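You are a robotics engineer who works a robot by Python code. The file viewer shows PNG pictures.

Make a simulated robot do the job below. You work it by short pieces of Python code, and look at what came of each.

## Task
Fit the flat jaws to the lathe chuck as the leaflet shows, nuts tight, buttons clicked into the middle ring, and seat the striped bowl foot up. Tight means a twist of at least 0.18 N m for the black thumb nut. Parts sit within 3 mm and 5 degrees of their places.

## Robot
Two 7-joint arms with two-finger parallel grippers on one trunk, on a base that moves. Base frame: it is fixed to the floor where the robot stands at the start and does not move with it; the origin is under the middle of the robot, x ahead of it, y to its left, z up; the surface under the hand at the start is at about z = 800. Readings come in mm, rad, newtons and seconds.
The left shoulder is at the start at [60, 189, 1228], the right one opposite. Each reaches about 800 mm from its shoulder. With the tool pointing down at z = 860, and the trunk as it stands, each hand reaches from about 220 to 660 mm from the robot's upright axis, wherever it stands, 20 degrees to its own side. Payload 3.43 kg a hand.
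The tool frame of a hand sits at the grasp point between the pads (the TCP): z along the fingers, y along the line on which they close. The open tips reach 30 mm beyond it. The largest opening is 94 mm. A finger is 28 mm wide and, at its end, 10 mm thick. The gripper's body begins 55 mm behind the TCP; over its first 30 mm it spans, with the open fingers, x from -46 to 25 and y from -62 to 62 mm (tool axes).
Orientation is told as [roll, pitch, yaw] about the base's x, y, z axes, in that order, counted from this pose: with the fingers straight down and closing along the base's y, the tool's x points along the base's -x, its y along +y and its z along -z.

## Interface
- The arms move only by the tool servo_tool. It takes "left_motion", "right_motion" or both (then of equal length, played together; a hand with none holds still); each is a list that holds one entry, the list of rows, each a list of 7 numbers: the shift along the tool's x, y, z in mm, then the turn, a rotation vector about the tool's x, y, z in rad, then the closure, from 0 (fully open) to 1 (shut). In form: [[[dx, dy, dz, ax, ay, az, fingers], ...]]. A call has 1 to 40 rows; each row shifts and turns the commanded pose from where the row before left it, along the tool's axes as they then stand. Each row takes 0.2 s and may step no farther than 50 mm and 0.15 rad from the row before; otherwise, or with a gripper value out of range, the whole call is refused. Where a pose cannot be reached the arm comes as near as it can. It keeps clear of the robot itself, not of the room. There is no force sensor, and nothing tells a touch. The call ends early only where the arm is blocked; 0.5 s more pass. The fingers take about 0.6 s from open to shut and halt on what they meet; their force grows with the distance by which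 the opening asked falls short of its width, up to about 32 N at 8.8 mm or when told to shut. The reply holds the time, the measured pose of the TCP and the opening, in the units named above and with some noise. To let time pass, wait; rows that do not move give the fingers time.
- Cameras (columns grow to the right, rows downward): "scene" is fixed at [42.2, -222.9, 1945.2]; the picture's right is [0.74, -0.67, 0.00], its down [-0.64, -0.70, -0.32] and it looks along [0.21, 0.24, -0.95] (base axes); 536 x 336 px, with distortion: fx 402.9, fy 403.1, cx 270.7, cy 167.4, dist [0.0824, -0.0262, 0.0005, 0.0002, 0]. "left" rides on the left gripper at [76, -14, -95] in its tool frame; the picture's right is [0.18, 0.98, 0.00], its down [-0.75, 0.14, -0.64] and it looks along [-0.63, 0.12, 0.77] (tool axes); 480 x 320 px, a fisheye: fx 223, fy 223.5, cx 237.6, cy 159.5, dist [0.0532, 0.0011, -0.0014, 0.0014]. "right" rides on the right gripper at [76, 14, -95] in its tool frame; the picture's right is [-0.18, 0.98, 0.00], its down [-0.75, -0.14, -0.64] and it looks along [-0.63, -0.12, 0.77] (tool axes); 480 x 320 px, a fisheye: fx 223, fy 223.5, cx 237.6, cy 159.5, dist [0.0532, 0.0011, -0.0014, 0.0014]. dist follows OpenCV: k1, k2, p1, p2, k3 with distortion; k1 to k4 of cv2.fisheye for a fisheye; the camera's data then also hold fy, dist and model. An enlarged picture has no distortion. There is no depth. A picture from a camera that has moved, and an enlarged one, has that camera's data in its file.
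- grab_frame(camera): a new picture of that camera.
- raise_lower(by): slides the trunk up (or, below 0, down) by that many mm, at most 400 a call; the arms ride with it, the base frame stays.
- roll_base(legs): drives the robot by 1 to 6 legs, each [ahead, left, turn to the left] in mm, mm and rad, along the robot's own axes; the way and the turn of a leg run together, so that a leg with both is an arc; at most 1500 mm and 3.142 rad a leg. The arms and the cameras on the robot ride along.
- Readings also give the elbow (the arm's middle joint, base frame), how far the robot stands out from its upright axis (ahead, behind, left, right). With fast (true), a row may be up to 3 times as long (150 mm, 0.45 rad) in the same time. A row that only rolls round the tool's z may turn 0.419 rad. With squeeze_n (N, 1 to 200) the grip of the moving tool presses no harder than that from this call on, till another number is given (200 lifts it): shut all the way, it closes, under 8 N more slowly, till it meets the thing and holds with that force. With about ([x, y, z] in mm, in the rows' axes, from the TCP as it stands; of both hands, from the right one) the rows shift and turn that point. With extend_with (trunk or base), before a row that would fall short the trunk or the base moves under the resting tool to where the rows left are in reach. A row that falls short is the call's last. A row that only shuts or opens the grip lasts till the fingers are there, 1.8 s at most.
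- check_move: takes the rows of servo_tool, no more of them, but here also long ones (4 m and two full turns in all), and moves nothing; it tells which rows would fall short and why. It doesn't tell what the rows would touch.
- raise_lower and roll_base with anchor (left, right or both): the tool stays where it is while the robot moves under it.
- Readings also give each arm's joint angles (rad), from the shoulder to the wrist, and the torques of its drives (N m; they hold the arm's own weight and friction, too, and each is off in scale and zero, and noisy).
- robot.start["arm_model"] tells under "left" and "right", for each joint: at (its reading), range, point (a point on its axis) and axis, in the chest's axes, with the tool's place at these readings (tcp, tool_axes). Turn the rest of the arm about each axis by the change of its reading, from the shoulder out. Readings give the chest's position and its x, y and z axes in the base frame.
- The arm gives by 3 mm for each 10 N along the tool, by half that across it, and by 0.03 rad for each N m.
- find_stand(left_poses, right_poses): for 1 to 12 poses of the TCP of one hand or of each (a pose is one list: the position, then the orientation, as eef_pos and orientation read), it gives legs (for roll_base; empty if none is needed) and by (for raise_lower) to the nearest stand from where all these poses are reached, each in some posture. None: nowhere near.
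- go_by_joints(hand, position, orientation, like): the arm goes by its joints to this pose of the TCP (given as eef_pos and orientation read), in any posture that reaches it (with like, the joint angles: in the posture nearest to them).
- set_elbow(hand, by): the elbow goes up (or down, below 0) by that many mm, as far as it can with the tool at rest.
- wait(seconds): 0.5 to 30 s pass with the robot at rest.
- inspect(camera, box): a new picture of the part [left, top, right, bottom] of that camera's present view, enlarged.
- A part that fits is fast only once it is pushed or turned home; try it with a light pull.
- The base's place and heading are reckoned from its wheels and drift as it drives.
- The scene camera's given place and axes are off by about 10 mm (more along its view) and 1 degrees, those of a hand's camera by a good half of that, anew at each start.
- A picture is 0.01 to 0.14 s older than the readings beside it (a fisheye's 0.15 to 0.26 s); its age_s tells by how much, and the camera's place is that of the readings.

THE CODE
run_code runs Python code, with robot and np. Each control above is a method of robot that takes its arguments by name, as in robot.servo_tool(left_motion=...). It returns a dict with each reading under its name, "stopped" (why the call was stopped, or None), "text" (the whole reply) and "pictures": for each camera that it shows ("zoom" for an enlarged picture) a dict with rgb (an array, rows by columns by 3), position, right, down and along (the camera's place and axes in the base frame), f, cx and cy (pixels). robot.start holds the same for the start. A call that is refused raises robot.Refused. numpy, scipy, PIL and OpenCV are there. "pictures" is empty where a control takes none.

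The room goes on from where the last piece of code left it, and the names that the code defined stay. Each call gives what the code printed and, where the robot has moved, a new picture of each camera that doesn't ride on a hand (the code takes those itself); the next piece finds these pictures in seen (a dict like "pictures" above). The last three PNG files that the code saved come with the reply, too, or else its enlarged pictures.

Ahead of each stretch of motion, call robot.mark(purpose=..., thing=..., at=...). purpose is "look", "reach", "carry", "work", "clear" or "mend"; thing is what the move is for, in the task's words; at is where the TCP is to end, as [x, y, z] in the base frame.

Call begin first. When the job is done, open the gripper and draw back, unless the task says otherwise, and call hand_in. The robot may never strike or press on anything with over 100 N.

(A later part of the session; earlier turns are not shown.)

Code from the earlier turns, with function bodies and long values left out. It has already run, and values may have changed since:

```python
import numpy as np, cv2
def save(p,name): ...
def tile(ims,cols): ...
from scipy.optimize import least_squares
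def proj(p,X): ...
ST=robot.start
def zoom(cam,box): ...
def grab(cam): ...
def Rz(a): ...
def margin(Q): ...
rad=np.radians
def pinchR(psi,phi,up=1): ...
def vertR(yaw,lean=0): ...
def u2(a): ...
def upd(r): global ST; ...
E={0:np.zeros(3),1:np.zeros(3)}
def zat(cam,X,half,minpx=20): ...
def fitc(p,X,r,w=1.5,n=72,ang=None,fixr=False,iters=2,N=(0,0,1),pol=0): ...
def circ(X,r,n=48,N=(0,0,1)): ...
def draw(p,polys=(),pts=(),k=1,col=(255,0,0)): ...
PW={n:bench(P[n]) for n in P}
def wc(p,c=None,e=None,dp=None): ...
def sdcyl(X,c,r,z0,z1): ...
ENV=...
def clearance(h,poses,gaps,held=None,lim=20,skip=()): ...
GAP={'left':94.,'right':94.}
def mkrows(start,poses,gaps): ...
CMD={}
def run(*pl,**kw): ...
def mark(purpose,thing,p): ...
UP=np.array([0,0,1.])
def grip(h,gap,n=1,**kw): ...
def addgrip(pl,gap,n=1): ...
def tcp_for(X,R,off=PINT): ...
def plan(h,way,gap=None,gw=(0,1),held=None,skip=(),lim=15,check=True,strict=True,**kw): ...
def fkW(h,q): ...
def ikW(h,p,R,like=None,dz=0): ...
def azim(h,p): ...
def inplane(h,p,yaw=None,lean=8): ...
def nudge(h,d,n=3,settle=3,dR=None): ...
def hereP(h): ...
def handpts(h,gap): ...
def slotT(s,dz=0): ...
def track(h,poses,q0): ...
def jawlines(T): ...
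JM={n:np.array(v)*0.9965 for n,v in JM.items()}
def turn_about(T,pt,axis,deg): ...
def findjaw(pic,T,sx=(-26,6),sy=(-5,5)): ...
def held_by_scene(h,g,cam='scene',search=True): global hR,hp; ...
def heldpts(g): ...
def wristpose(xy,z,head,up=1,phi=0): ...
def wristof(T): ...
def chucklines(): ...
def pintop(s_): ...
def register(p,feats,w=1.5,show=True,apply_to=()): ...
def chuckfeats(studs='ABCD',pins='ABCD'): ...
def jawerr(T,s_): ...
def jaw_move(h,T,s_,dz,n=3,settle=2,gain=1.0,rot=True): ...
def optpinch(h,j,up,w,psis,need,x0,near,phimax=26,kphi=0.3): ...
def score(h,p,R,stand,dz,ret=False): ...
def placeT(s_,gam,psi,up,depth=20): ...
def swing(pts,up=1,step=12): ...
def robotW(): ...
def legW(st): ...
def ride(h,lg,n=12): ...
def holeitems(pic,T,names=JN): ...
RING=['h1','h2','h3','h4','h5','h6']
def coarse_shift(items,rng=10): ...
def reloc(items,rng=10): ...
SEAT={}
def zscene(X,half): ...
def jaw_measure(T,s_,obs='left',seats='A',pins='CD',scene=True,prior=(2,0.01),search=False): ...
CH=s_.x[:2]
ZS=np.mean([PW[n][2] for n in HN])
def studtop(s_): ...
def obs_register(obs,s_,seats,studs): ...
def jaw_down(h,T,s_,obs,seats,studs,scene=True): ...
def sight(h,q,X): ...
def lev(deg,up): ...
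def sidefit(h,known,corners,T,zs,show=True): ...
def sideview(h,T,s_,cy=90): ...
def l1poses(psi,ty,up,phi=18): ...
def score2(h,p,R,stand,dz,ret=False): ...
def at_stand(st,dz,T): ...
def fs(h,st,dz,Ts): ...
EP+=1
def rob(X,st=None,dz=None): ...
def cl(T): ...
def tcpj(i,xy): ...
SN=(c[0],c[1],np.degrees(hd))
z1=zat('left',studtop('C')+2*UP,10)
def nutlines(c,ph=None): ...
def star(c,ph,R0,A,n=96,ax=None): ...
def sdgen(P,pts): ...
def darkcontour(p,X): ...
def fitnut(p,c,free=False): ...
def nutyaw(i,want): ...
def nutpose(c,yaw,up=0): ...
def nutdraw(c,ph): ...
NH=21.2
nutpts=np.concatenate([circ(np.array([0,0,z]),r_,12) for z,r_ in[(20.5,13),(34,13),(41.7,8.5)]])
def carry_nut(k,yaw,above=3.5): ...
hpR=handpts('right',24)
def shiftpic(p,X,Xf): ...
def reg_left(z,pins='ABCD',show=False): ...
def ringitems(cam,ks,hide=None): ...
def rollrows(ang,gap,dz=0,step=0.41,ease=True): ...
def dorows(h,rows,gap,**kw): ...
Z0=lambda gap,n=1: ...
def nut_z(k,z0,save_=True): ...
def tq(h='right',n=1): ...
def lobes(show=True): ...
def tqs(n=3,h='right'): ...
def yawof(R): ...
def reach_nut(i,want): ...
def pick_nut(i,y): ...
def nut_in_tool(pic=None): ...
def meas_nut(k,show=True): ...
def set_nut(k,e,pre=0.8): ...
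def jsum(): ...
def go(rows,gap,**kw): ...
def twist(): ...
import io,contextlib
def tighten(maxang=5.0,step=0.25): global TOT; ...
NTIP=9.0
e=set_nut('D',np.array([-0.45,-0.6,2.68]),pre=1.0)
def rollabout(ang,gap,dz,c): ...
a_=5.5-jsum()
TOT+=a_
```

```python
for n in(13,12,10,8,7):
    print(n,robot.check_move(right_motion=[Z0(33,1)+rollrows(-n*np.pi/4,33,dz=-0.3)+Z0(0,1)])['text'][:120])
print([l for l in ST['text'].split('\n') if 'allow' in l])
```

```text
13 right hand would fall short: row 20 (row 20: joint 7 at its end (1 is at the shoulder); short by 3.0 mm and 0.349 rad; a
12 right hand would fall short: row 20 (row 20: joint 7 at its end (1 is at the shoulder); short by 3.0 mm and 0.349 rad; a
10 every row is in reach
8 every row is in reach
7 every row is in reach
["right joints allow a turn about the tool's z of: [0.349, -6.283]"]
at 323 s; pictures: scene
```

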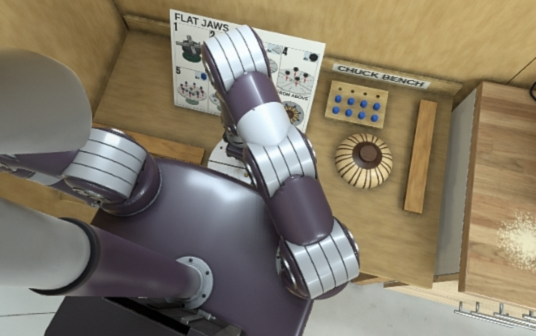

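```python
go(Z0(33,1)+rollrows(-7*np.pi/4,33,dz=-0.3)+Z0(0,1),0)
a_=5.45; go(rollrows(a_,0,dz=a_/6.283),0); TOT+=a_; print('twist',twist(),'turns',TOT/6.283)
go(Z0(33,1)+rollrows(-7*np.pi/4,33,dz=-0.2)+Z0(0,1),0)
a_=3.96*6.283-TOT; assert jsum()+a_<4.9; go(rollrows(a_,0,dz=a_/6.283),0); TOT+=a_; print('twist',twist(),'turns',TOT/6.283)
tighten(maxang=2.0); lobes(); nut_z('D',-14)
```

```text
t 327.3 right at [253.4  -57.2  951.44] err [-0.87 -1.   -3.13] [ 0.15 -0.24 -0.18] gap 23.8 q [-0.84  1.18 -0.12  2.08  0.13  0.   -0.12] tq [  0.83 -13.67  -6.29  -1.39   0.13   0.02   0.01] cz 1317.5
t 330.8 right at [254.96 -57.94 950.15] err [ 0.69 -1.75 -3.55] [-0.28 -0.21 -0.15] gap 23.8 q [-0.84  1.16 -0.09  2.05  2.83 -0.02  2.63] tq [  0.15 -15.54  -8.54  -3.23  -0.01   1.08   0.06] cz 1317.3
twist -0.007500000000000003 turns 3.396784975330256
t 335.2 right at [254.36 -57.62 950.7 ] err [ 0.09 -1.42 -3.21] [ 0.19 -0.22 -0.05] gap 23.8 q [-0.83  1.17 -0.11  2.07  0.08  0.   -0.13] tq [  1.12 -14.41  -6.92  -2.04   0.13  -0.26   0.01] cz 1317.1
t 337.6 right at [255.82 -57.11 950.96] err [ 1.55 -0.91 -2.38] [ 0.13 -0.57  0.  ] gap 23.8 q [-0.84  1.11  0.    2.01  1.83 -0.01  1.67] tq [  0.53 -10.99  -4.58   0.94  -0.03   0.48   0.03] cz 1318.1
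twist -0.0325 turns 3.96
[(4.0, 0.07, 23.8), (4.04, 0.26, 23.8), (4.054, 0.28, 23.8), (4.067, 0.34, 23.8)]
[0.32, -13.03, -6.15, 0.08, 0.41, -0.24, 0.33] 339.7
nut lags the hand by 0 deg centre in tool [-1.7  -0.09]
gap under collar 0.18 inl 0.97
at 340 s; pictures: scene, a.png, b.png
```

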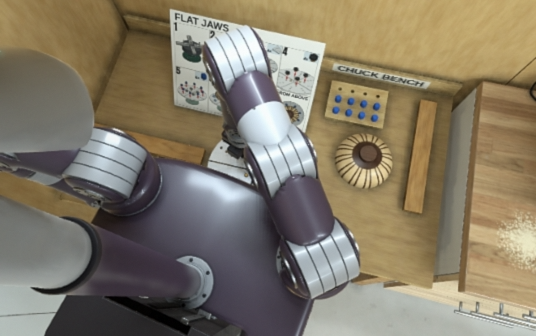

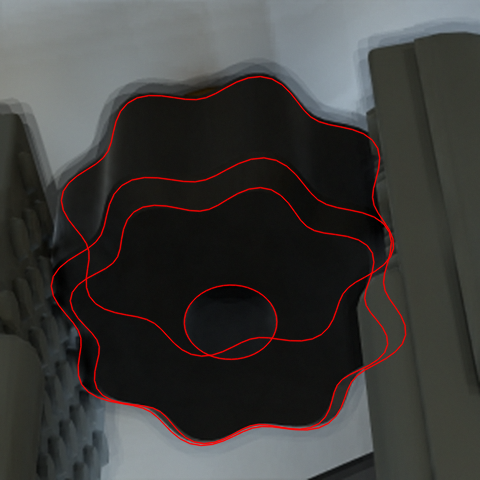

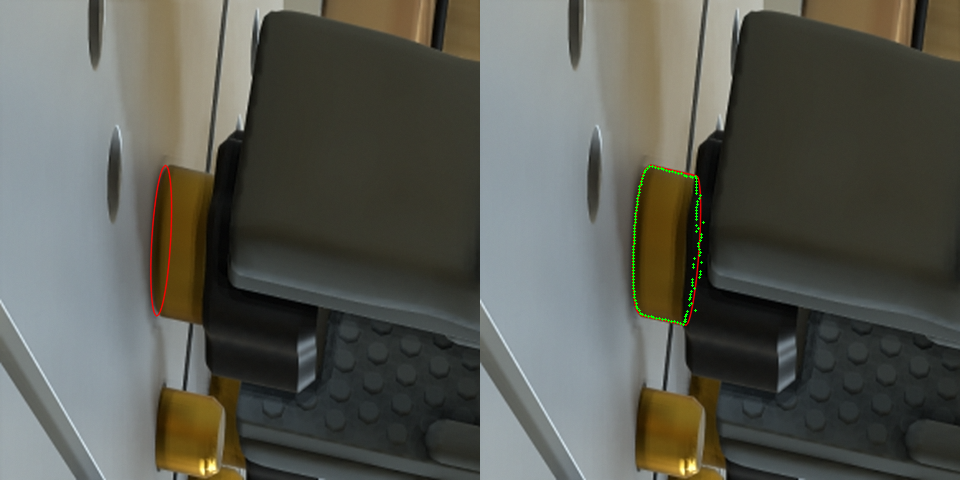

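```python
ENV['nutD']=lambda X:sdcyl(X,studtop('D'),13.4,ZS+10,ZS+31)
mark('clear','thumb nut',CMD['right'][0]+30*UP); grip('right',33,1); dzN=ST['chest position'][2]-1228
def reach_nut(i,want,bulge=10):
    p0,R0_=CMD['right']; y=nutyaw(i,want); c=PW['nut%d'%i]; Th=nutpose(c,y,16); y0=yawof(R0_); dy=(y-y0+30)%360-30
    mid=np.r_[p0[:2]*0.4+Th[0][:2]*0.6+[bulge,-bulge*0.6],968]
    way=[(p0+16*UP,R0_,8,100),(p0+[0,-15,36],vertR(rad(y0+0.04*dy)),25,160),(mid,vertR(rad(y0+0.55*dy)),110),(Th[0]+35*UP,vertR(rad(y0+0.97*dy)),30),(*Th,0,100)]
    pl=plan('right',way,gap=38,gw=(1,3),lim=14,w=0.72,v=240); print('robot',[round(float(rob(np.r_[hpR['cam'],hpR['wrist'][:80]]@R_.T+p).min())) for p,R_ in pl['poses']])
    return pl,y
pl,y1=reach_nut(1,0,60); print(y1)
print(robot.check_move(right_motion=[mkrows(CMD['right'],pl['poses']+[nutpose(PW['nut1'],y1)],38)])['text'])
print(track('right',pl['poses'],ST['right_joint angles'])[::3].round(2))
```

```text
t 340.4 right at [255.26 -57.77 951.15] err [ 0.99 -1.57 -2.08] [-0.02 -0.42 -0.3 ] gap 33.1 q [-0.84  1.15 -0.07  2.05  2.18 -0.01  1.99] tq [  0.73 -13.25  -6.33  -1.57   0.05  -0.02   0.02] cz 1317.9
right 28 rows; clearance {('finger', 'nutD'): (3.1, 0), ('finger', 'nut1'): (8.7, 27)}
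robot [93, 94, 95, 95, 95, 95, 95, 95, 95, 95, 95, 94, 92, 88, 83, 77, 70, 62, 52, 42, 31, 24, 22, 27, 36, 46, 60, 70]
-5.25012532284719
right hand would fall short: row 19 (row 19: joint 3 at its end (1 is at the shoulder); short by 12.0 mm and 0.087 rad; another posture of the arm reaches the last pose; with extend_with the robot looks for a place from which the rows are in reach)
[[-0.84  1.15 -0.13  2.09  0.03  0.03 -2.14]
 [-0.76  0.82  0.32  1.97  0.03  0.03 -2.52]
 [-0.62  0.58  0.74  1.82 -0.79 -0.   -2.26]
 [-0.44  0.38  1.06  1.7  -0.96 -0.   -2.69]
 [-0.24  0.25  1.27  1.62  1.98  0.    0.02]
 [-0.05  0.14  1.49  1.52  1.78  0.   -0.41]
 [ 0.15  0.21  1.52  1.53 -0.02 -0.1   0.76]
 [ 0.39  0.31  1.54  1.5  -0.01 -0.21  0.08]
 [ 0.64  0.5   1.46  1.49 -0.01 -0.31 -0.57]
 [ 0.68  0.64  1.51  1.31 -0.01 -0.31 -0.76]]
at 340 s; pictures: scene
```

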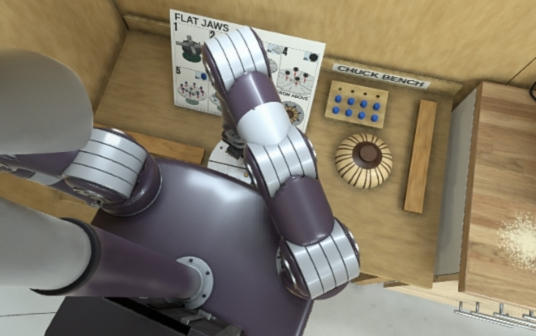

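```python
p0,R0_=CMD['right']; y0=yawof(R0_)-360*(yawof(R0_)>0); y1=nutyaw(1,-50); Th=nutpose(PW['nut1'],y1,16); print(y0,y1)
def yv(p,sm): return vertR(azim('right',np.array(p,float))-sm)
pa=np.array([245,-230,975.]); pb=np.array([200,-385,925.])
way=[(p0+16*UP,R0_,8,100),(p0+[0,-15,36],vertR(rad(y0+5)),25,160),(pa,yv(pa,2.1),90),(pb,yv(pb,0.0),60),(Th[0]+[8,0,30],Th[1],28),(*Th,0,100)]
pl=plan('right',way,gap=38,gw=(1,3),lim=14,w=0.72,v=240,strict=False); print('robot',[round(float(rob(np.r_[hpR['cam'],hpR['wrist'][:80]]@R_.T+p).min())) for p,R_ in pl['poses']])
for i in range(3): print(robot.check_move(right_motion=[mkrows(CMD['right'],pl['poses']+[nutpose(PW['nut1'],y1)],38)])['text'])
```

```text
-200.63711362103285 -50.25012532284719
right 27 rows; clearance {('finger', 'nutD'): (2.9, 0), ('finger', 'nut1'): (8.7, 26)}
robot [93, 94, 96, 98, 99, 101, 103, 105, 107, 108, 110, 110, 110, 110, 109, 108, 106, 103, 93, 85, 79, 75, 61, 39, 45, 61, 70]
right hand would fall short: row 24 (row 24: joint 3 at its end (1 is at the shoulder); short by 37.0 mm and 0.122 rad; another posture of the arm reaches the last pose; with extend_with the robot looks for a place from which the rows are in reach)
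right hand would fall short: row 24 (row 24: joint 3 at its end (1 is at the shoulder); short by 37.0 mm and 0.122 rad; another posture of the arm reaches the last pose; with extend_with the robot looks for a place from which the rows are in reach)
right hand would fall short: row 24 (row 24: joint 3 at its end (1 is at the shoulder); short by 37.0 mm and 0.122 rad; another posture of the arm reaches the last pose; with extend_with the robot looks for a place from which the rows are in reach)
at 340 s; pictures: scene
```

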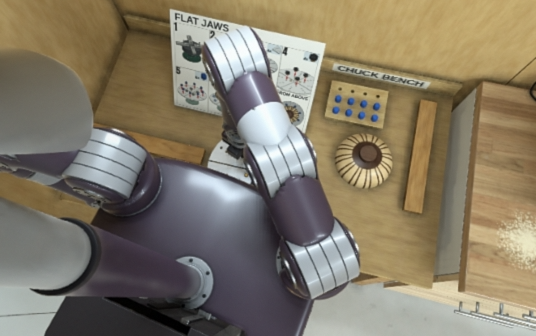

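```python
Tl=(p0+42*UP,R0_); y1=nutyaw(1,0); Th=nutpose(PW['nut1'],y1,16); Tq=nutpose(PW['nut1'],y1,60)
Q=ikW('right',*Tq); Q=Q[np.abs(Q[:,4])<0.3]; qe=Q[np.argmax(margin(Q))]; print(qe,margin(Q).max())
qs=np.array(ST['right_joint angles']); Ql=ikW('right',*Tl); qs2=Ql[np.abs(Ql[:,5]).argmin()].copy(); qs2[[4,6]]=qs[[4,6]]; print(qs2)
PS=[fkW('right',qs2+(qe-qs2)*u) for u in np.linspace(0,1,21)]
print(np.array([p for p,R in PS]).round(0)[::2]); print(clearance('right',PS,38,lim=40)); print([round(float(rob(np.r_[hpR['cam'],hpR['wrist'][:80]]@R_.T+p).min())) for p,R_ in PS])
```

```text
[ 0.69  0.82  0.97  1.88 -0.   -0.52 -0.76] 0.6886439693037167
[-0.84  0.9   0.15  1.99  2.18  0.1   1.99]
[[ 270.  -23.  999.]
 [ 277.  -95.  982.]
 [ 275. -164.  969.]
 [ 263. -227.  958.]
 [ 244. -283.  948.]
 [ 219. -329.  940.]
 [ 191. -364.  931.]
 [ 162. -388.  923.]
 [ 133. -399.  915.]
 [ 109. -399.  907.]
 [  89. -388.  902.]]
{('finger', 'nutD'): (22.2, 2), ('finger', 'studs'): (18.9, 4), ('finger', 'pins'): (31.7, 3), ('finger', 'jawA'): (15.3, 6), ('finger', 'nutA'): (7.2, 4), ('finger', 'jawD'): (36.9, 3), ('finger', 'chuck'): (31.3, 5), ('finger', 'jawB'): (21.7, 7)}
[94, 107, 118, 126, 133, 136, 138, 137, 134, 129, 122, 114, 103, 92, 78, 65, 52, 39, 30, 26, 26]
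at 340 s; pictures: none, as the robot has not moved
```

```python
y1=nutyaw(1,-50); Th=nutpose(PW['nut1'],y1,16); VAR={}
for sm,v_,lean in[(0,110,0),(-0.2,110,0),(0.2,110,0),(0,110,-8),(0,110,8),(0,170,8)]:
    way=[(p0+16*UP,R0_,8,100),(p0+[0,-15,36],vertR(rad(y0+5)),25,160),(pa,yv(pa,2.1),90),(pb,inplane('right',pb,azim('right',pb)-sm,lean),50),(Th[0]+[8,0,30],Th[1],28,v_),(*Th,0,100)]
    with contextlib.redirect_stdout(io.StringIO()): pl=plan('right',way,gap=38,gw=(1,3),lim=14,w=0.72,v=240,strict=False)
    VAR[sm,v_,lean]=pl
    print(sm,v_,lean,len(pl['rows']),pl['ok'],[robot.check_move(right_motion=[r_])['text'][:95] for r_ in(pl['rows']+Z0(38,3),mkrows(CMD['right'],pl['poses']+[nutpose(PW['nut1'],y1)],38))])
```

```text
0 110 0 30 True ['every row is in reach', 'right hand would fall short: row 25 (row 25: joint 3 at its end (1 is at the shoulder); short b']
-0.2 110 0 33 True ['every row is in reach', 'right hand would fall short: row 27 (row 27: joint 3 at its end (1 is at the shoulder); short b']
0.2 110 0 28 True ['every row is in reach', 'right hand would fall short: row 23 (row 23: joint 3 at its end (1 is at the shoulder); short b']
0 110 -8 30 True ['every row is in reach', 'right hand would fall short: row 27 (row 27: joint 3 at its end (1 is at the shoulder); short b']
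0 110 8 30 True ['every row is in reach', 'every row is in reach']
0 170 8 28 True ['every row is in reach', 'every row is in reach']
at 340 s; pictures: scene
```

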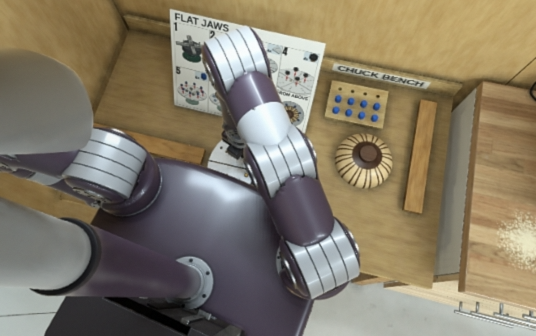

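```python
pl=VAR[0,170,8]; print(clearance('right',pl['poses'],38,lim=14))
mark('reach','thumb nut',nutpose(PW['nut1'],y1)[0]); addgrip(pl,38,3); run(pl)
pick_nut(1,y1)
```

```text
{('finger', 'nutD'): (5.7, 0), ('finger', 'nut1'): (8.7, 27)}
t 347.5 right at [  91.26 -389.78  853.99] err [ 1.94 -0.97 -4.18] [-0.21 -0.34  0.  ] gap 37.0 q [ 0.69  0.67  1.46  1.35 -0.01 -0.34  0.03] tq [ 0.57 -7.72 -3.26  0.56  0.07  0.06  0.03] cz 1315.3
right loc n=1 [-0.86  0.32 -0.6 ] [ 0.  0. -0.] maxres 0.0 r [3.36] true-cmd [ 1.42 -0.21 -4.78]
t 349.0 right at [  89.43 -390.22  841.81] err [ 0.11 -1.41 -0.35] [ 0.09 -0.19 -0.16] gap 24.2 q [ 0.7   0.73  1.45  1.3  -0.01 -0.34  0.02] tq [ 0.53 -8.09 -3.05  0.75  0.05 -0.02  0.01] cz 1315.3
hole in tool axes [-0.44  0.16 20.5 ] 3.353283217500718 1.0
at 349 s; pictures: scene, b.png
```

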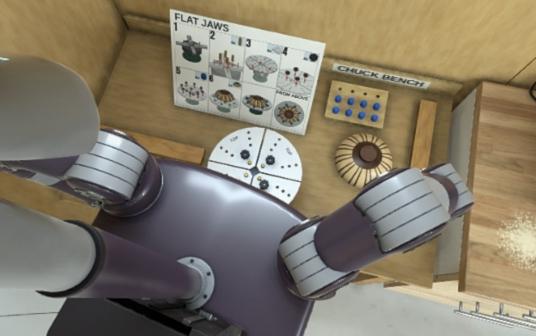

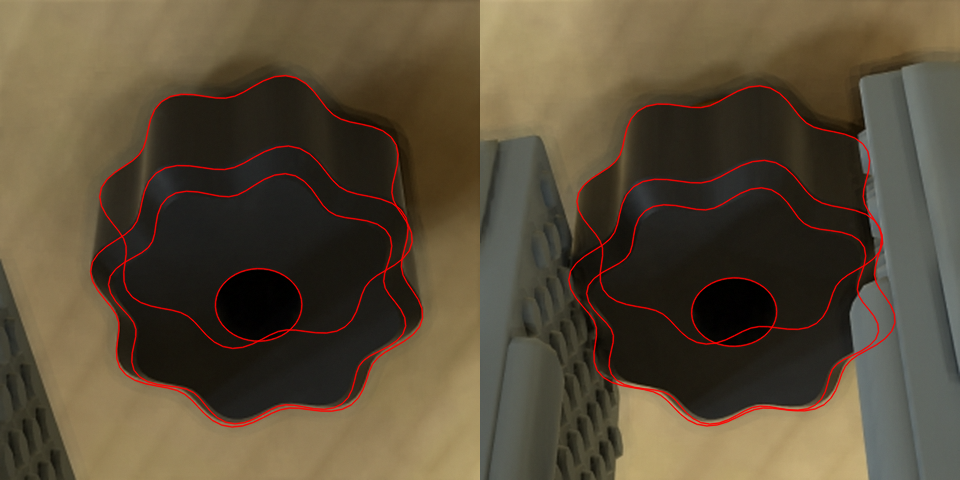

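```python
p0,R0_=CMD['right']; R=vertR(rad(183.5)); tgt=tcp_for(studtop('C')+(3.5+NH-NTIP)*UP,R)
way=[(p0+[3,0,30],vertR(rad(-45)),25,140),(np.array([185,-365,915.]),vertR(rad(45)),70),(np.array([218,-225,990.]),vertR(rad(135)),70),(tgt+24*UP,vertR(rad(180)),20),(tgt,R,0,70)]
pl=plan('right',way,held=nutpts,lim=18,w=0.72,v=240); print('robot',[round(float(rob(np.r_[hpR['cam'],hpR['wrist'][:80]]@R_.T+p).min())) for p,R_ in pl['poses']])
print('orbit',min(rob(hpR['cam']@vertR(rad(a_)).T+tgt-13*UP).min() for a_ in range(0,360,15)))
pL,RL=hereP('left'); XL=np.concatenate(list(handpts('left',26).values()))@RL.T+pL
from scipy.spatial import cKDTree
kd=cKDTree(XL); print('to left hand',min(kd.query(np.concatenate(list(hpR.values()))@vertR(rad(a_)).T+tgt-13*UP)[0].min() for a_ in range(0,360,15)),pL)
```

```text
right 33 rows; clearance {('held', 'table'): (9.2, 0), ('held', 'studs'): (6.9, 32), ('held', 'pins'): (14.1, 32)}
robot [77, 63, 54, 50, 48, 47, 47, 49, 53, 57, 62, 67, 71, 74, 77, 79, 81, 81, 82, 82, 84, 84, 83, 81, 77, 70, 60, 49, 38, 29, 25, 24, 24]
orbit 32.1718781164395
to left hand 52.14464366907681 [144.5   78.45 962.2 ]
at 349 s; pictures: scene
```

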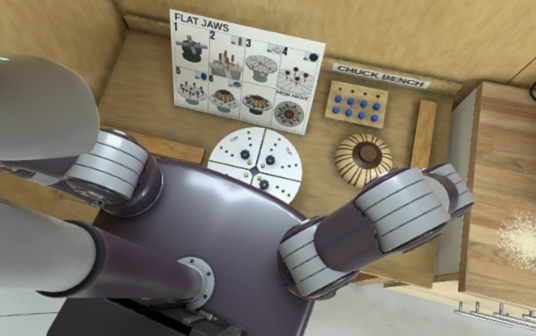

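```python
mark('carry','thumb nut',tgt-13*UP); addgrip(pl,0,3); run(pl)
e=meas_nut('C'); print(e)
if np.hypot(*e[:2])>0.7:
    nudge('right',[-0.7*e[0],-0.7*e[1],min(0,2.2-e[2])],n=2,settle=2); e=meas_nut('C'); print(e)
```

```text
t 356.3 right at [184.56 -57.47 971.92] err [ 0.16 -0.9   2.19] [-0.08 -0.56 -0.29] gap 24.2 q [-0.99  0.56  0.8   1.76 -0.47  0.02 -1.91] tq [  0.5  -10.63  -6.82  -1.42  -0.02  -0.03  -0.04] cz 1312.6
right loc n=12 [-0.39  0.06  0.03] [-0.03  0.14  0.19] maxres 2.2 r [4.34 4.34 4.33 4.31 4.32 4.32 4.29 4.29 4.5  4.3  4.32 4.32] true-cmd [-0.2  -0.23  1.23]
own [-1.45 -0.68  3.89] tool [-1.45  0.01 21.83] inl 0.96 | side: across -0.69 (own -1.48) z 4.77 inl 0.80
[-0.98 -0.66  4.33]
t 357.2 right at [185.94 -56.94 969.43] err [ 0.86 -0.83  1.83] [ 0.04 -0.57 -0.2 ] gap 24.2 q [-0.99  0.56  0.81  1.75 -0.47  0.01 -1.91] tq [  0.66 -10.99  -7.27  -1.42   0.05   0.     0.02] cz 1312.6
asked [ 0.68  0.46 -2.13] moved [ 1.38  0.53 -2.49]
right loc n=12 [-0.41 -0.62 -0.1 ] [-0.16  0.08  0.07] maxres 3.2 r [4.34 4.33 4.33 4.31 4.31 4.32 4.29 4.29 4.42 4.28 4.3  4.3 ] true-cmd [-0.23 -0.73  0.91]
own [-0.77 -0.71  1.49] tool [-1.4  -0.01 21.78] inl 0.96 | side: across 0.15 (own -0.79) z 2.37 inl 0.82
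[-0.2  -0.68  1.93]
at 357 s; pictures: scene, a.png
```

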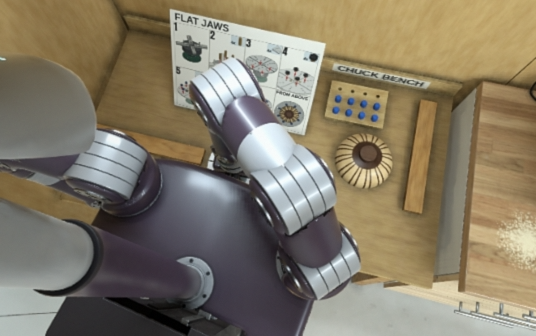

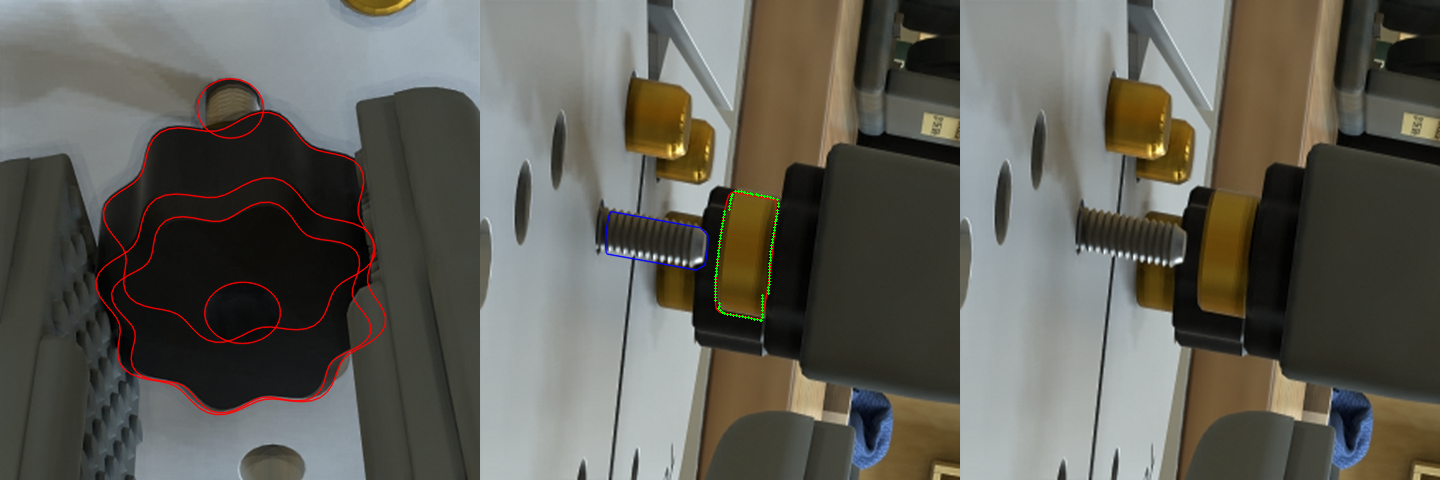

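```python
e=set_nut('C',np.array([-0.1,-0.5,2.3]),pre=1.0); print(e)
assert -10.9<e[2]<-9.5
mark('work','thumb nut',CMD['right'][0]-3*UP)
def maxstroke(sign,cands,gap,pre=[],dzf=lambda a:0):
    for a in cands:
        rows=pre+rollrows(sign*a,gap,dz=dzf(a))
        if 'every row' in robot.check_move(right_motion=[rows])['text']: return a
TOT=maxstroke(1,[5.5-jsum(),2.8-jsum()],0,dzf=lambda a:a/6.283); print(TOT)
go(rollabout(TOT,0,TOT/6.283+0.1,[-0.5,0.]),0); print('twist',twist(),'turns',TOT/6.283); nut_z('C',-10.15-TOT/6.283)
```

```text
t 358.9 right at [185.25 -57.53 956.81] err [ 0.08 -1.84  2.65] [-0.06 -0.59 -0.17] gap 24.2 q [-0.99  0.57  0.88  1.67 -0.48  0.01 -1.9 ] tq [  0.67 -10.23  -6.13  -0.82   0.03   0.43   0.03] cz 1312.6
torque change [ 0.01  0.76  1.14  0.6  -0.02  0.43  0.01]
right loc n=9 [-0.7  -0.19  0.14] [ 0.03  0.2  -0.07] maxres 1.1 r [4.31 4.31 4.32 4.28 4.29 4.28 4.29 4.31 4.31] true-cmd [-0.64 -0.76  1.6 ]
own [  0.    -0.39 -10.01] tool [-0.31  0.18 20.53] inl 1.00 | side: across 0.29 (own -0.01) z -9.98 inl 0.89
[  0.18  -0.39 -10.  ]
7.881
t 363.7 right at [183.95 -57.3  955.27] err [-0.74 -1.09  2.47] [ 0.01 -0.13 -0.7 ] gap 24.2 q [-0.99  0.6   0.85  1.69  2.88 -0.01  2.62] tq [  0.7  -10.23  -4.68  -1.74   0.02   0.11   0.  ] cz 1313.4
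twist -0.0225 turns 1.2543371001114116
gap under collar 3.08 inl 1.00
at 364 s; pictures: scene, a.png, b.png
```

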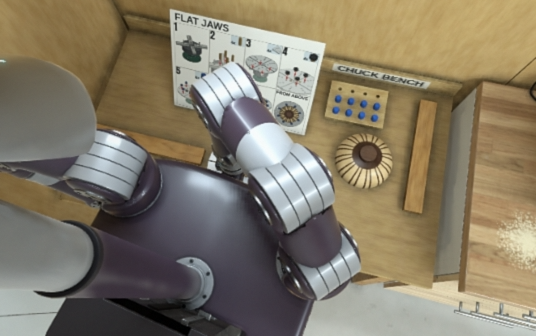

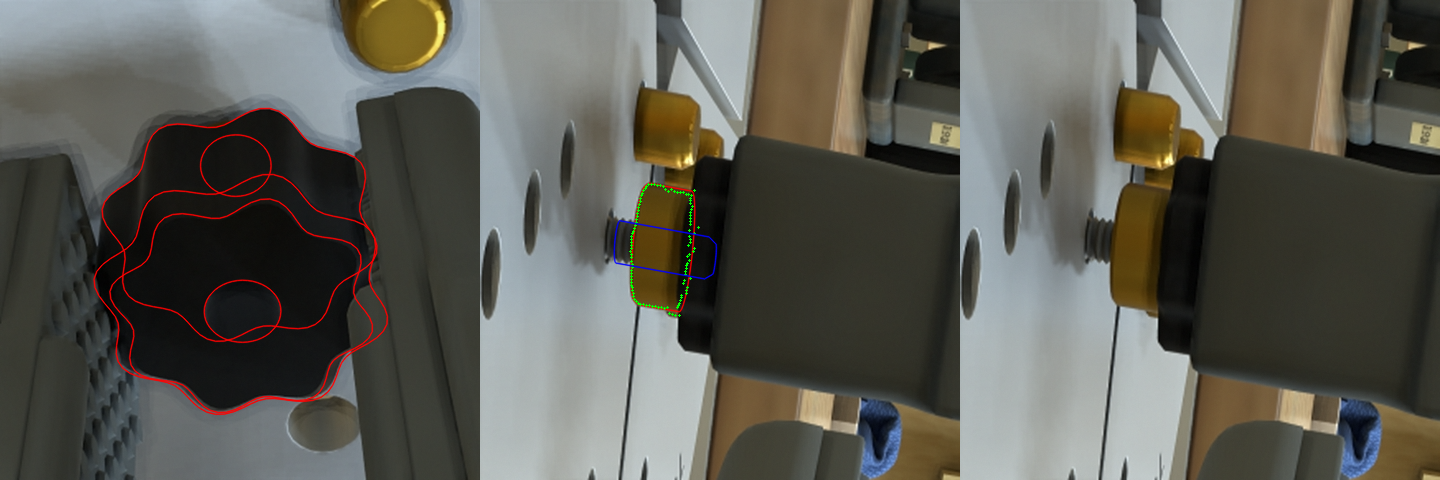

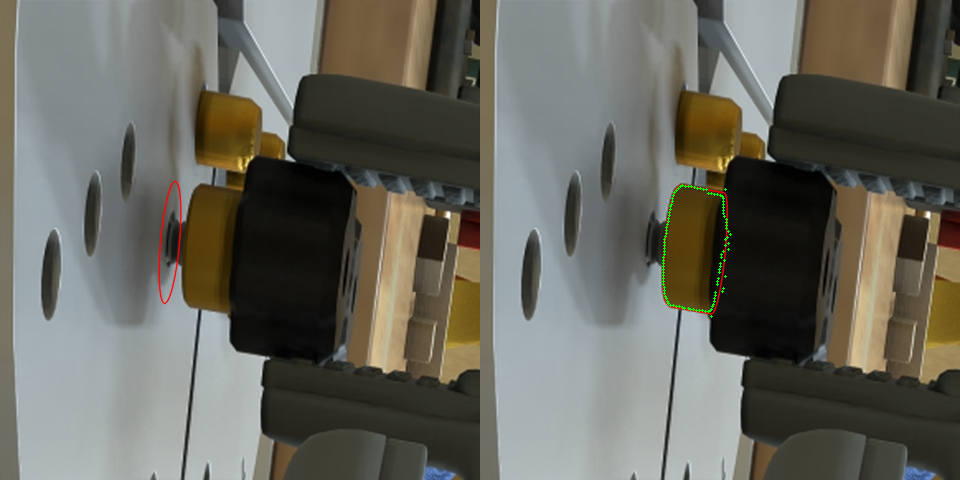

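```python
go(Z0(33,1)+rollrows(-14*np.pi/4,33,dz=-0.6)+Z0(0,1),0)
a_=14*np.pi/4; go(rollrows(a_,0,dz=a_/6.283),0); TOT+=a_; print('twist',twist(),'turns',TOT/6.283)
go(Z0(33,1)+rollrows(-14*np.pi/4,33,dz=-0.4)+Z0(0,1),0)
a_=3.96*6.283-TOT; go(rollrows(a_,0,dz=a_/6.283),0); TOT+=a_; print('twist',twist(),'turns',TOT/6.283)
tighten(maxang=2.0); lobes(); nut_z('C',-14)
```

```text
t 371.9 right at [185.44 -56.71 953.14] err [ 0.75 -0.5  -0.25] [ 0.08 -0.3  -0.19] gap 24.2 q [-0.99  0.6   0.84  1.7  -2.47  0.   -3.03] tq [ 1.38 -9.43 -6.06  0.28  0.   -0.13 -0.04] cz 1311.8
t 378.6 right at [183.76 -56.27 951.11] err [-0.93 -0.06 -0.54] [-0.01 -0.15 -0.33] gap 24.2 q [-0.99  0.6   0.84  1.69  2.69 -0.01  2.81] tq [ 1.54 -8.76 -4.83  0.15  0.07 -0.52 -0.04] cz 1311.1
twist -0.017499999999999998 turns 3.0043887136024625
t 385.6 right at [185.46 -56.43 949.24] err [ 0.77 -0.21 -2.8 ] [ 0.09 -0.   -0.05] gap 24.2 q [-0.98  0.6   0.85  1.68 -2.76 -0.01 -2.75] tq [  1.29 -10.09  -6.3   -0.98   0.1   -0.13   0.04] cz 1311.1
t 389.2 right at [185.01 -55.8  949.37] err [ 0.32  0.41 -1.72] [-0.09 -0.19 -0.35] gap 24.2 q [-0.99  0.62  0.84  1.67  0.25  0.    0.26] tq [  1.34 -12.07  -6.77  -1.08  -0.01   0.16  -0.01] cz 1313.0
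twist -0.0425 turns 3.96
[(4.0, 0.02, 24.2), (4.04, 0.2, 24.2), (4.061, 0.29, 24.2), (4.072, 0.32, 24.2), (4.082, 0.43, 24.2)]
[2.43, -12.44, -7.11, -0.46, 0.49, -0.21, 0.44] 392.4
nut lags the hand by 2 deg centre in tool [-1.59 -0.28]
gap under collar 0.24 inl 0.94
at 392 s; pictures: scene, a.png, b.png
```

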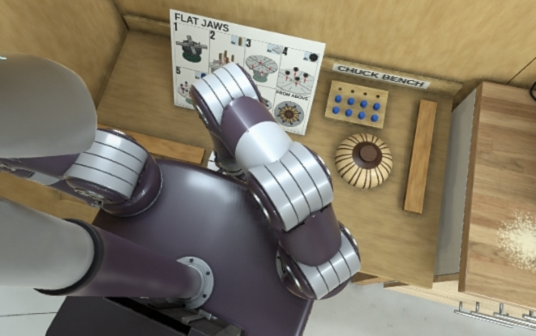

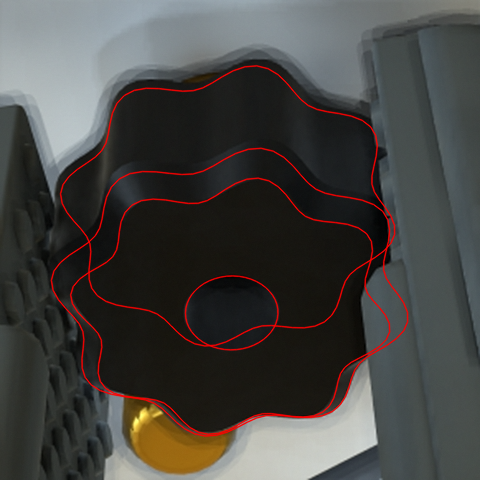

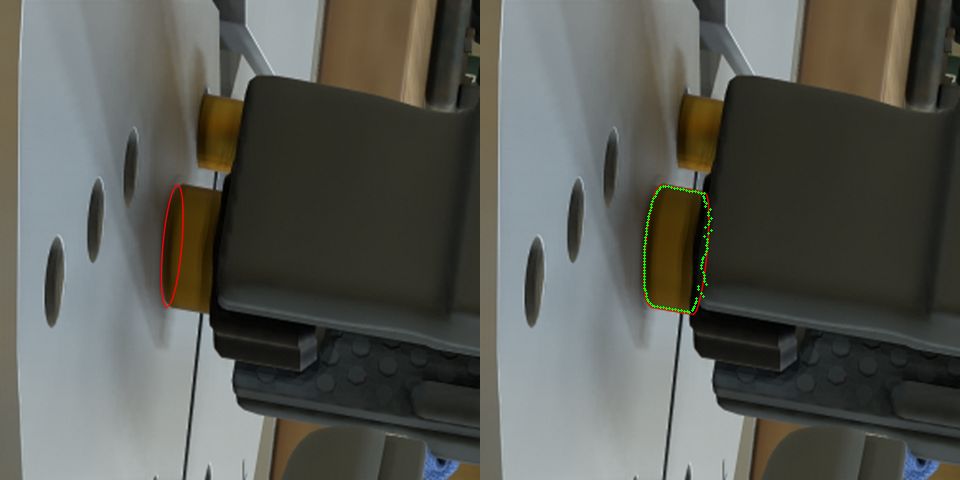

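```python
ENV['nutC']=lambda X:sdcyl(X,studtop('C'),13.4,ZS+10,ZS+31)
S4=(-100,-195,20)
def before(st,X):
    c,hd=robotW(); return np.r_[c,0]+Rz(hd-rad(st[2]))@(np.array(X,float)-np.r_[st[0],st[1],0])
pe=before(S4,[370,-320,975]); print(pe)
mark('clear','thumb nut',pe); grip('right',33,1)
p0,R0_=CMD['right']; print(yawof(R0_),jsum())
pa=np.array([235,-170,995.])
pl=plan('right',[(p0+16*UP,R0_,8,100),(p0+[8,-10,40],R0_,25,160),(pa,yv(pa,0.3),90),(pe,yv(pe,0),0)],gap=32,lim=20,w=0.7,v=240)
print('robot',[round(float(rob(np.r_[hpR['cam'],hpR['wrist'][:80]]@R_.T+p).min())) for p,R_ in pl['poses']])
run(pl)
z1=zscene(np.r_[CH,910],125); save(draw(z1,sum([jawlines(SEAT[k])[2:] for k in'ABCD'],[])),'a.png')
save(tile([zoom('scene',[170,50,255,112])['rgb'],zoom('scene',[235,75,320,137])['rgb']],2),'b.png')
```

```text
[ 304.33 -415.71  975.  ]
t 393.2 right at [184.53 -57.9  950.6 ] err [-0.16 -1.69 -0.36] [-0.05 -0.06  0.12] gap 33.0 q [-0.98  0.61  0.85  1.68  0.62  0.    0.64] tq [  0.41 -10.77  -7.33  -1.31   0.03   0.02   0.04] cz 1313.5
-25.9847197089203 1.264
right 13 rows; clearance {('finger', 'studs'): (14.0, 0), ('finger', 'pins'): (12.6, 0), ('finger', 'jawC'): (19.4, 0), ('finger', 'nutC'): (2.5, 0)}
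robot [24, 10, -3, -2, 12, 32, 52, 74, 95, 114, 133, 144, 148]
time_s: 394.3
left_eef_pos: [70.2, 147.9, 962.6]
left_orientation: [1.569, 0.002, -2.103]
left_finger_gap: 25.9
left_joint angles: [1.689, 1.381, 0.857, 1.398, -2.609, -1.133, -1.817]
left_joint torques: [-0.37, -8.82, -1.11, 2.28, -0.34, -1.1, -0.06]
left_elbow: [-158.5, 329.0, 1218.7]
right_eef_pos: [200.9, 48.7, 986.9]
right_orientation: [-0.001, -0.003, 0.215]
right_finger_gap: 31.6
right_joint angles: [-0.915, 0.557, 0.712, 1.869, 0.565, -0.002, 0.578]
right_joint torques: [0.18, -10.17, -7.03, -1.07, 0.09, -0.07, 0.02]
right_elbow: [193.4, 11.3, 1462.2]
right hand out of reach, approached as far as the arm can: row 3 (row 3: the arm would meet the robot's body; short by 7.0 mm and 0.017 rad)
right joints allow a turn about the tool's z of: [4.712, 0.0]
trunk travel left (down, up): [-879.0, 111.0]
robot x, y, heading: [7.9, -83.7, 0.442]
stands out: [293.0, 260.0, 516.0, 278.0]
chest position: [6.3, -81.7, 1313.5]
chest axes: [[0.9031, 0.4295, 0.0], [-0.4295, 0.9031, -0.0019], [-0.0008, 0.0018, 1.0]]
Traceback (most recent call last):
  File "code202", line 12, in <module>
    run(pl)
    ~~~^^^^
  File "code23", line 100, in run
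    raise RuntimeError('move ended early')
RuntimeError: move ended early
at 394 s; pictures: scene
```

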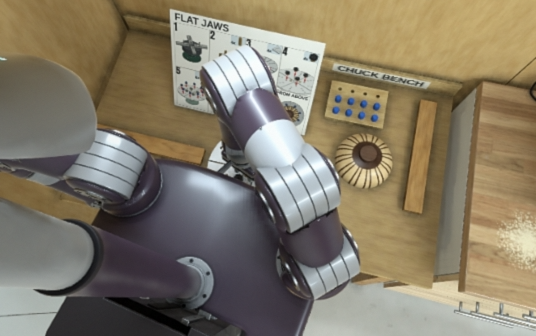

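```python
def robclear(pl,h='right'):
    global dzN,SN
    dzN=ST['chest position'][2]-1228; c,hd=robotW(); SN=(c[0],c[1],np.degrees(hd)); hp_=handpts(h,24)
    return [round(float(rob(np.r_[hp_['cam'],hp_['wrist'][:80]]@R_.T+p).min())) for p,R_ in pl['poses']]
p0,R0_=hereP('right'); print(p0); y0=yawof(R0_); CMD['right']=(p0,R0_); GAP['right']=32
pa=np.array([262,-130,978.])
pl=plan('right',[(p0+[28,-14,-6],vertR(rad(y0)),25,140),(pa,yv(pa,0.6),90),(pe,yv(pe,0),0)],gap=32,lim=20,w=0.7,v=240)
rc=robclear(pl); print(rc); assert min(rc[1:])>5
mark('mend','thumb nut',pe); run(pl)
z1=zscene(np.r_[CH,910],125); save(draw(z1,sum([jawlines(SEAT[k])[2:] for k in'ABCD'],[])),'a.png')
save(tile([zoom('scene',[170,50,255,112])['rgb'],zoom('scene',[235,75,320,137])['rgb']],2),'b.png')
```

```text
[194.1  -76.01 986.58]
right 11 rows; clearance {('finger', 'nutA'): (16.9, 3)}
[0, 11, 34, 60, 76, 91, 106, 121, 136, 145, 148]
t 397.5 right at [ 307.7  -416.72  974.49] err [ 3.37 -1.01 -0.51] [0.18 0.07 0.06] gap 31.6 q [ 0.26  0.76  0.52  1.68  0.02  0.18 -0.02] tq [  0.43 -12.69  -7.81  -2.16  -0.01   0.05   0.04] cz 1313.7
at 398 s; pictures: scene, a.png, b.png
```

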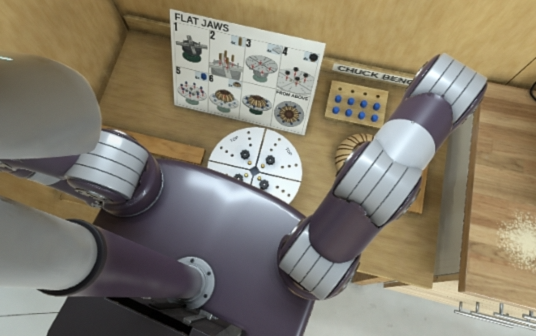

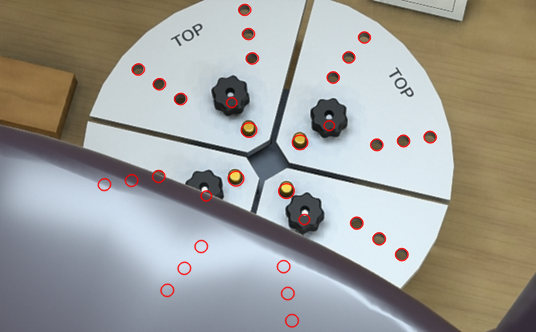

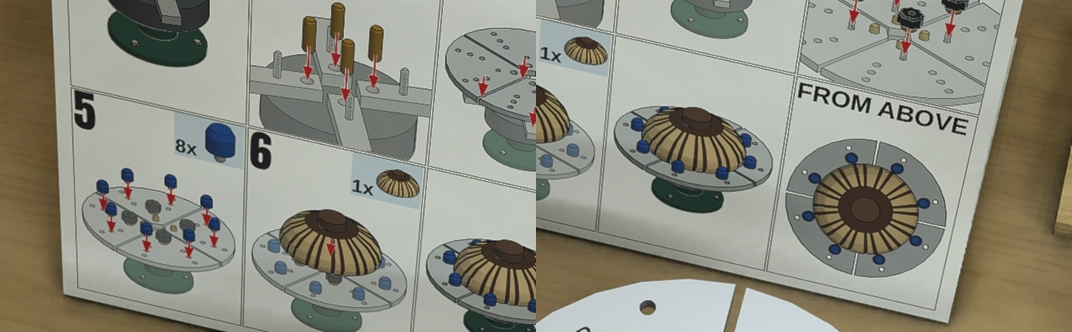

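```python
def fitseat(k,pics,names):
    T0=slotT(k); obs=[]
    for p in pics:
        for n in names:
            X=SEAT[k][0]+SEAT[k][1]@np.r_[JM[n],0]; X[2]=ZS+10; uv=proj(wc(p),X)[0]
            if not(10<uv[0]<p['rgb'].shape[1]-10 and 10<uv[1]<p['rgb'].shape[0]-10): continue
            Xf,rr,rms,inl=fitc(p,X,4.25,1.5,iters=3)
            if inl>0.8 and abs(rr-4.28)<0.15: obs.append((n,Xf))
    def res(x): return np.concatenate([x/[.4,.4,.01]]+[((T0[0]+T0[1]@np.r_[x[:2],0]+T0[1]@Rz(x[2])@(np.r_[JM[n],0]-[38,0,0])+T0[1]@[38,0,0])-X)[:2]/0.08 for n,X in obs])
    s=least_squares(res,np.zeros(3)); x=s.x; R=T0[1]@Rz(x[2]); o=T0[0]+T0[1]@[38+x[0],x[1],0]-R@[38,0,0]
    print(k,len(obs),x[:2].round(2),np.degrees(x[2]).round(2),'maxres',(np.abs(s.fun[3:]).max()*.08).round(2) if obs else None); return o,R
for k,ns in(('A',RING),('D',RING),('B',['h4','h5','h6'])):
    pics=[zscene(SEAT[k][0]+SEAT[k][1]@[88,0,0],52)]; SEAT[k]=fitseat(k,pics,ns)
HOLE={k+n[1]:SEAT[k][0]+SEAT[k][1]@np.r_[JM[n],0] for k in'ABCD' for n in('h2','h5')}
lg=legW(S4); print(lg)
print(clearance('left',ride('left',lg),26,lim=60),clearance('right',ride('right',lg),32,lim=60))
pL,RL=ride('left',lg)[-1]; print(pL,ride('right',lg)[-1][0])
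o=pL+RL@[76,-14,-95]; print(o)
for n,X in HOLE.items():
    d=RL.T@(X-o); u=np.array([0.18,.98,0])@d; v=np.array([-.75,.14,-.64])@d; w=np.array([-.63,.12,.77])@d; th=np.arctan2(np.hypot(u,v),w)
    print(n,X,round(np.degrees(np.arctan2(*(X[:2]-CH)[::-1]))),'px',(np.array([237.6,159.5])+223*th*np.array([u,v])/np.hypot(u,v)).round(0),'dist',round(np.linalg.norm(d)))
```

```text
A 6 [-0.24 -0.56] -0.29 maxres 0.05
D 6 [0.27 0.31] 0.02 maxres 0.07
B 0 [0. 0.] 0.0 maxres None
[-70.90024805339627, -118.03762977791311, 0.5231100372554278]
{('finger', 'jawC'): (41.4, 0)} {}
[-15.73  28.25 962.58] [ 373.42 -319.19  974.49]
[-48.47 145.48 949.02]
A2 [ 307.   -129.28  909.91] -23 px [216.   9.] dist 451
A5 [ 254.69 -180.5   909.91] -68 px [210.  45.] dist 447
B2 [ 182.35 -179.84  909.91] -113 px [203.  74.] dist 401
B5 [ 130.86 -127.79  909.91] -158 px [197.  81.] dist 329
C2 [131.26 -54.57 909.91] 157 px [196.  47.] dist 272
C5 [183.31  -3.08 909.91] 112 px [206. -11.] dist 278
D2 [256.47  -3.06 909.91] 67 px [217. -36.] dist 341
D5 [307.99 -55.09 909.91] 22 px [220. -23.] dist 411
at 398 s; pictures: 1248_zoom.png, 1249_zoom.png, 1250_zoom.png
```

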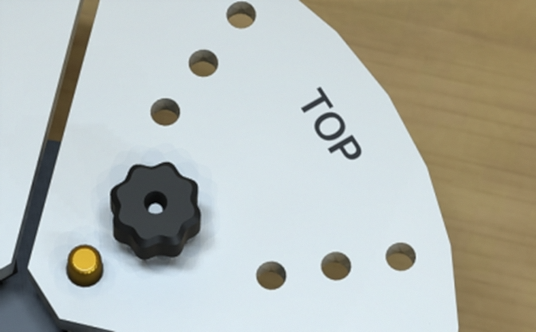

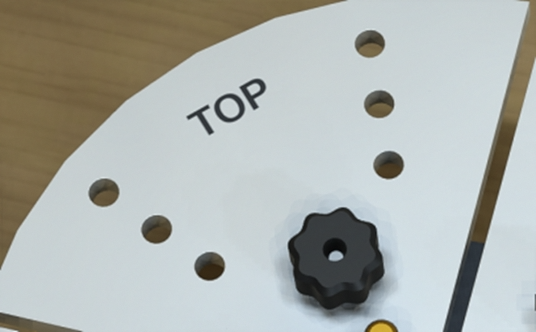

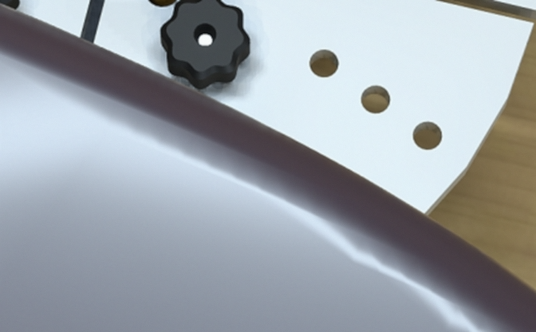

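```python
SEAT['B']=fitseat('B',[zscene(SEAT['B'][0]+SEAT['B'][1]@[88,0,0],52)],['h1','h2','h3'])
HOLE={k+n[1]:SEAT[k][0]+SEAT[k][1]@np.r_[JM[n],0] for k in'ABCD' for n in('h2','h5')}
def los(o):
    m=99
    for X in HOLE.values():
        d=X[:2]-o; L=np.linalg.norm(d); d/=L
        for c,r_ in[(studtop(k)[:2],13.4) for k in'ABCD']+[(pintop(k)[:2],5) for k in'ABCD']:
            t=(c-o)@d
            if 0<t<L: m=min(m,abs((c-o)@[-d[1],d[0]])-r_)
    return m
out=[]
for ang in range(70,171,2):
  for D_ in(230,260,290,320):
    o=CH+D_*u2(rad(ang))[:2]; hd=ang+180+30
    R=pinchR(rad(hd+180),0,1); p=np.r_[o,942]-R@[76,-14,-95]
    m=score2('left',p,R,S4,85); tip=p+R@[0,0,30]
    out.append((round(los(o),1),ang,D_,round(float(m),2),round(np.linalg.norm(tip[:2]-CH)),p.round(0).tolist()))
out.sort(reverse=True); print(*out[:14],sep='\n')
```

```text
B 3 [-0.04 -0.61] -0.02 maxres 0.04
(np.float64(-0.7), 140, 290, -0.21, 144, [78.0, 3.0, 956.0])
(np.float64(-0.8), 140, 320, -0.02, 174, [55.0, 23.0, 956.0])
(np.float64(-1.0), 130, 230, 0.01, 84, [135.0, -19.0, 956.0])
(np.float64(-1.3), 138, 230, -0.23, 84, [126.0, -32.0, 956.0])
(np.float64(-1.5), 128, 320, 0.39, 174, [82.0, 54.0, 956.0])
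(np.float64(-1.6), 140, 260, -0.34, 114, [101.0, -16.0, 956.0])
(np.float64(-1.7), 130, 260, 0.06, 114, [116.0, 4.0, 956.0])
(np.float64(-2.0), 138, 260, -0.26, 114, [103.0, -12.0, 956.0])
(np.float64(-2.3), 130, 290, 0.17, 144, [96.0, 27.0, 956.0])
(np.float64(-2.3), 128, 290, 0.25, 144, [101.0, 31.0, 956.0])
(np.float64(-2.4), 134, 320, 0.17, 174, [68.0, 39.0, 956.0])
(np.float64(-2.6), 140, 230, -0.25, 84, [124.0, -35.0, 956.0])
(np.float64(-2.6), 138, 290, -0.14, 144, [81.0, 8.0, 956.0])
(np.float64(-2.8), 130, 320, 0.32, 174, [77.0, 50.0, 956.0])
at 398 s; pictures: 1252_zoom.png
```

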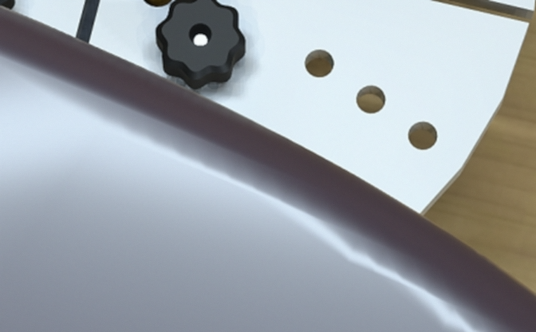

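```python
mark('reach','blue button',ride('right',lg)[-1][0])
r=upd(robot.roll_base(legs=[lg])); upd(robot.wait(seconds=1.0)); print(r.get('stopped'),robotW())
EP+=1;E[EP]=E[EP-1].copy();CMD.clear()
BN=[k for k in PW if k[0]=='b' and len(k)==3]
zr=[zat('right',np.array([PW['b00'],PW['b11']]),18),zat('right',np.array([PW['b02'],PW['b13']]),18),zat('right',PW['bowltop'],40)]
zl=zat('left',np.r_[CH,920],70)
save(tile([draw(z,[circ(PW[k],7.5) for k in BN]+[circ(PW['bowltop'],23)]) for z in zr]+[draw(zl,[circ(pintop(k),4) for k in'ABCD']+sum([jawlines(SEAT[k])[2:] for k in'ABCD'],[]))],4),'a.png')
save(tile([grab('right')['rgb'],grab('left')['rgb']],2),'b.png')
```

```text
None (array([ -94.53, -201.04]), np.float64(0.3629558131434381))
at 401 s; pictures: scene, a.png, b.png
```

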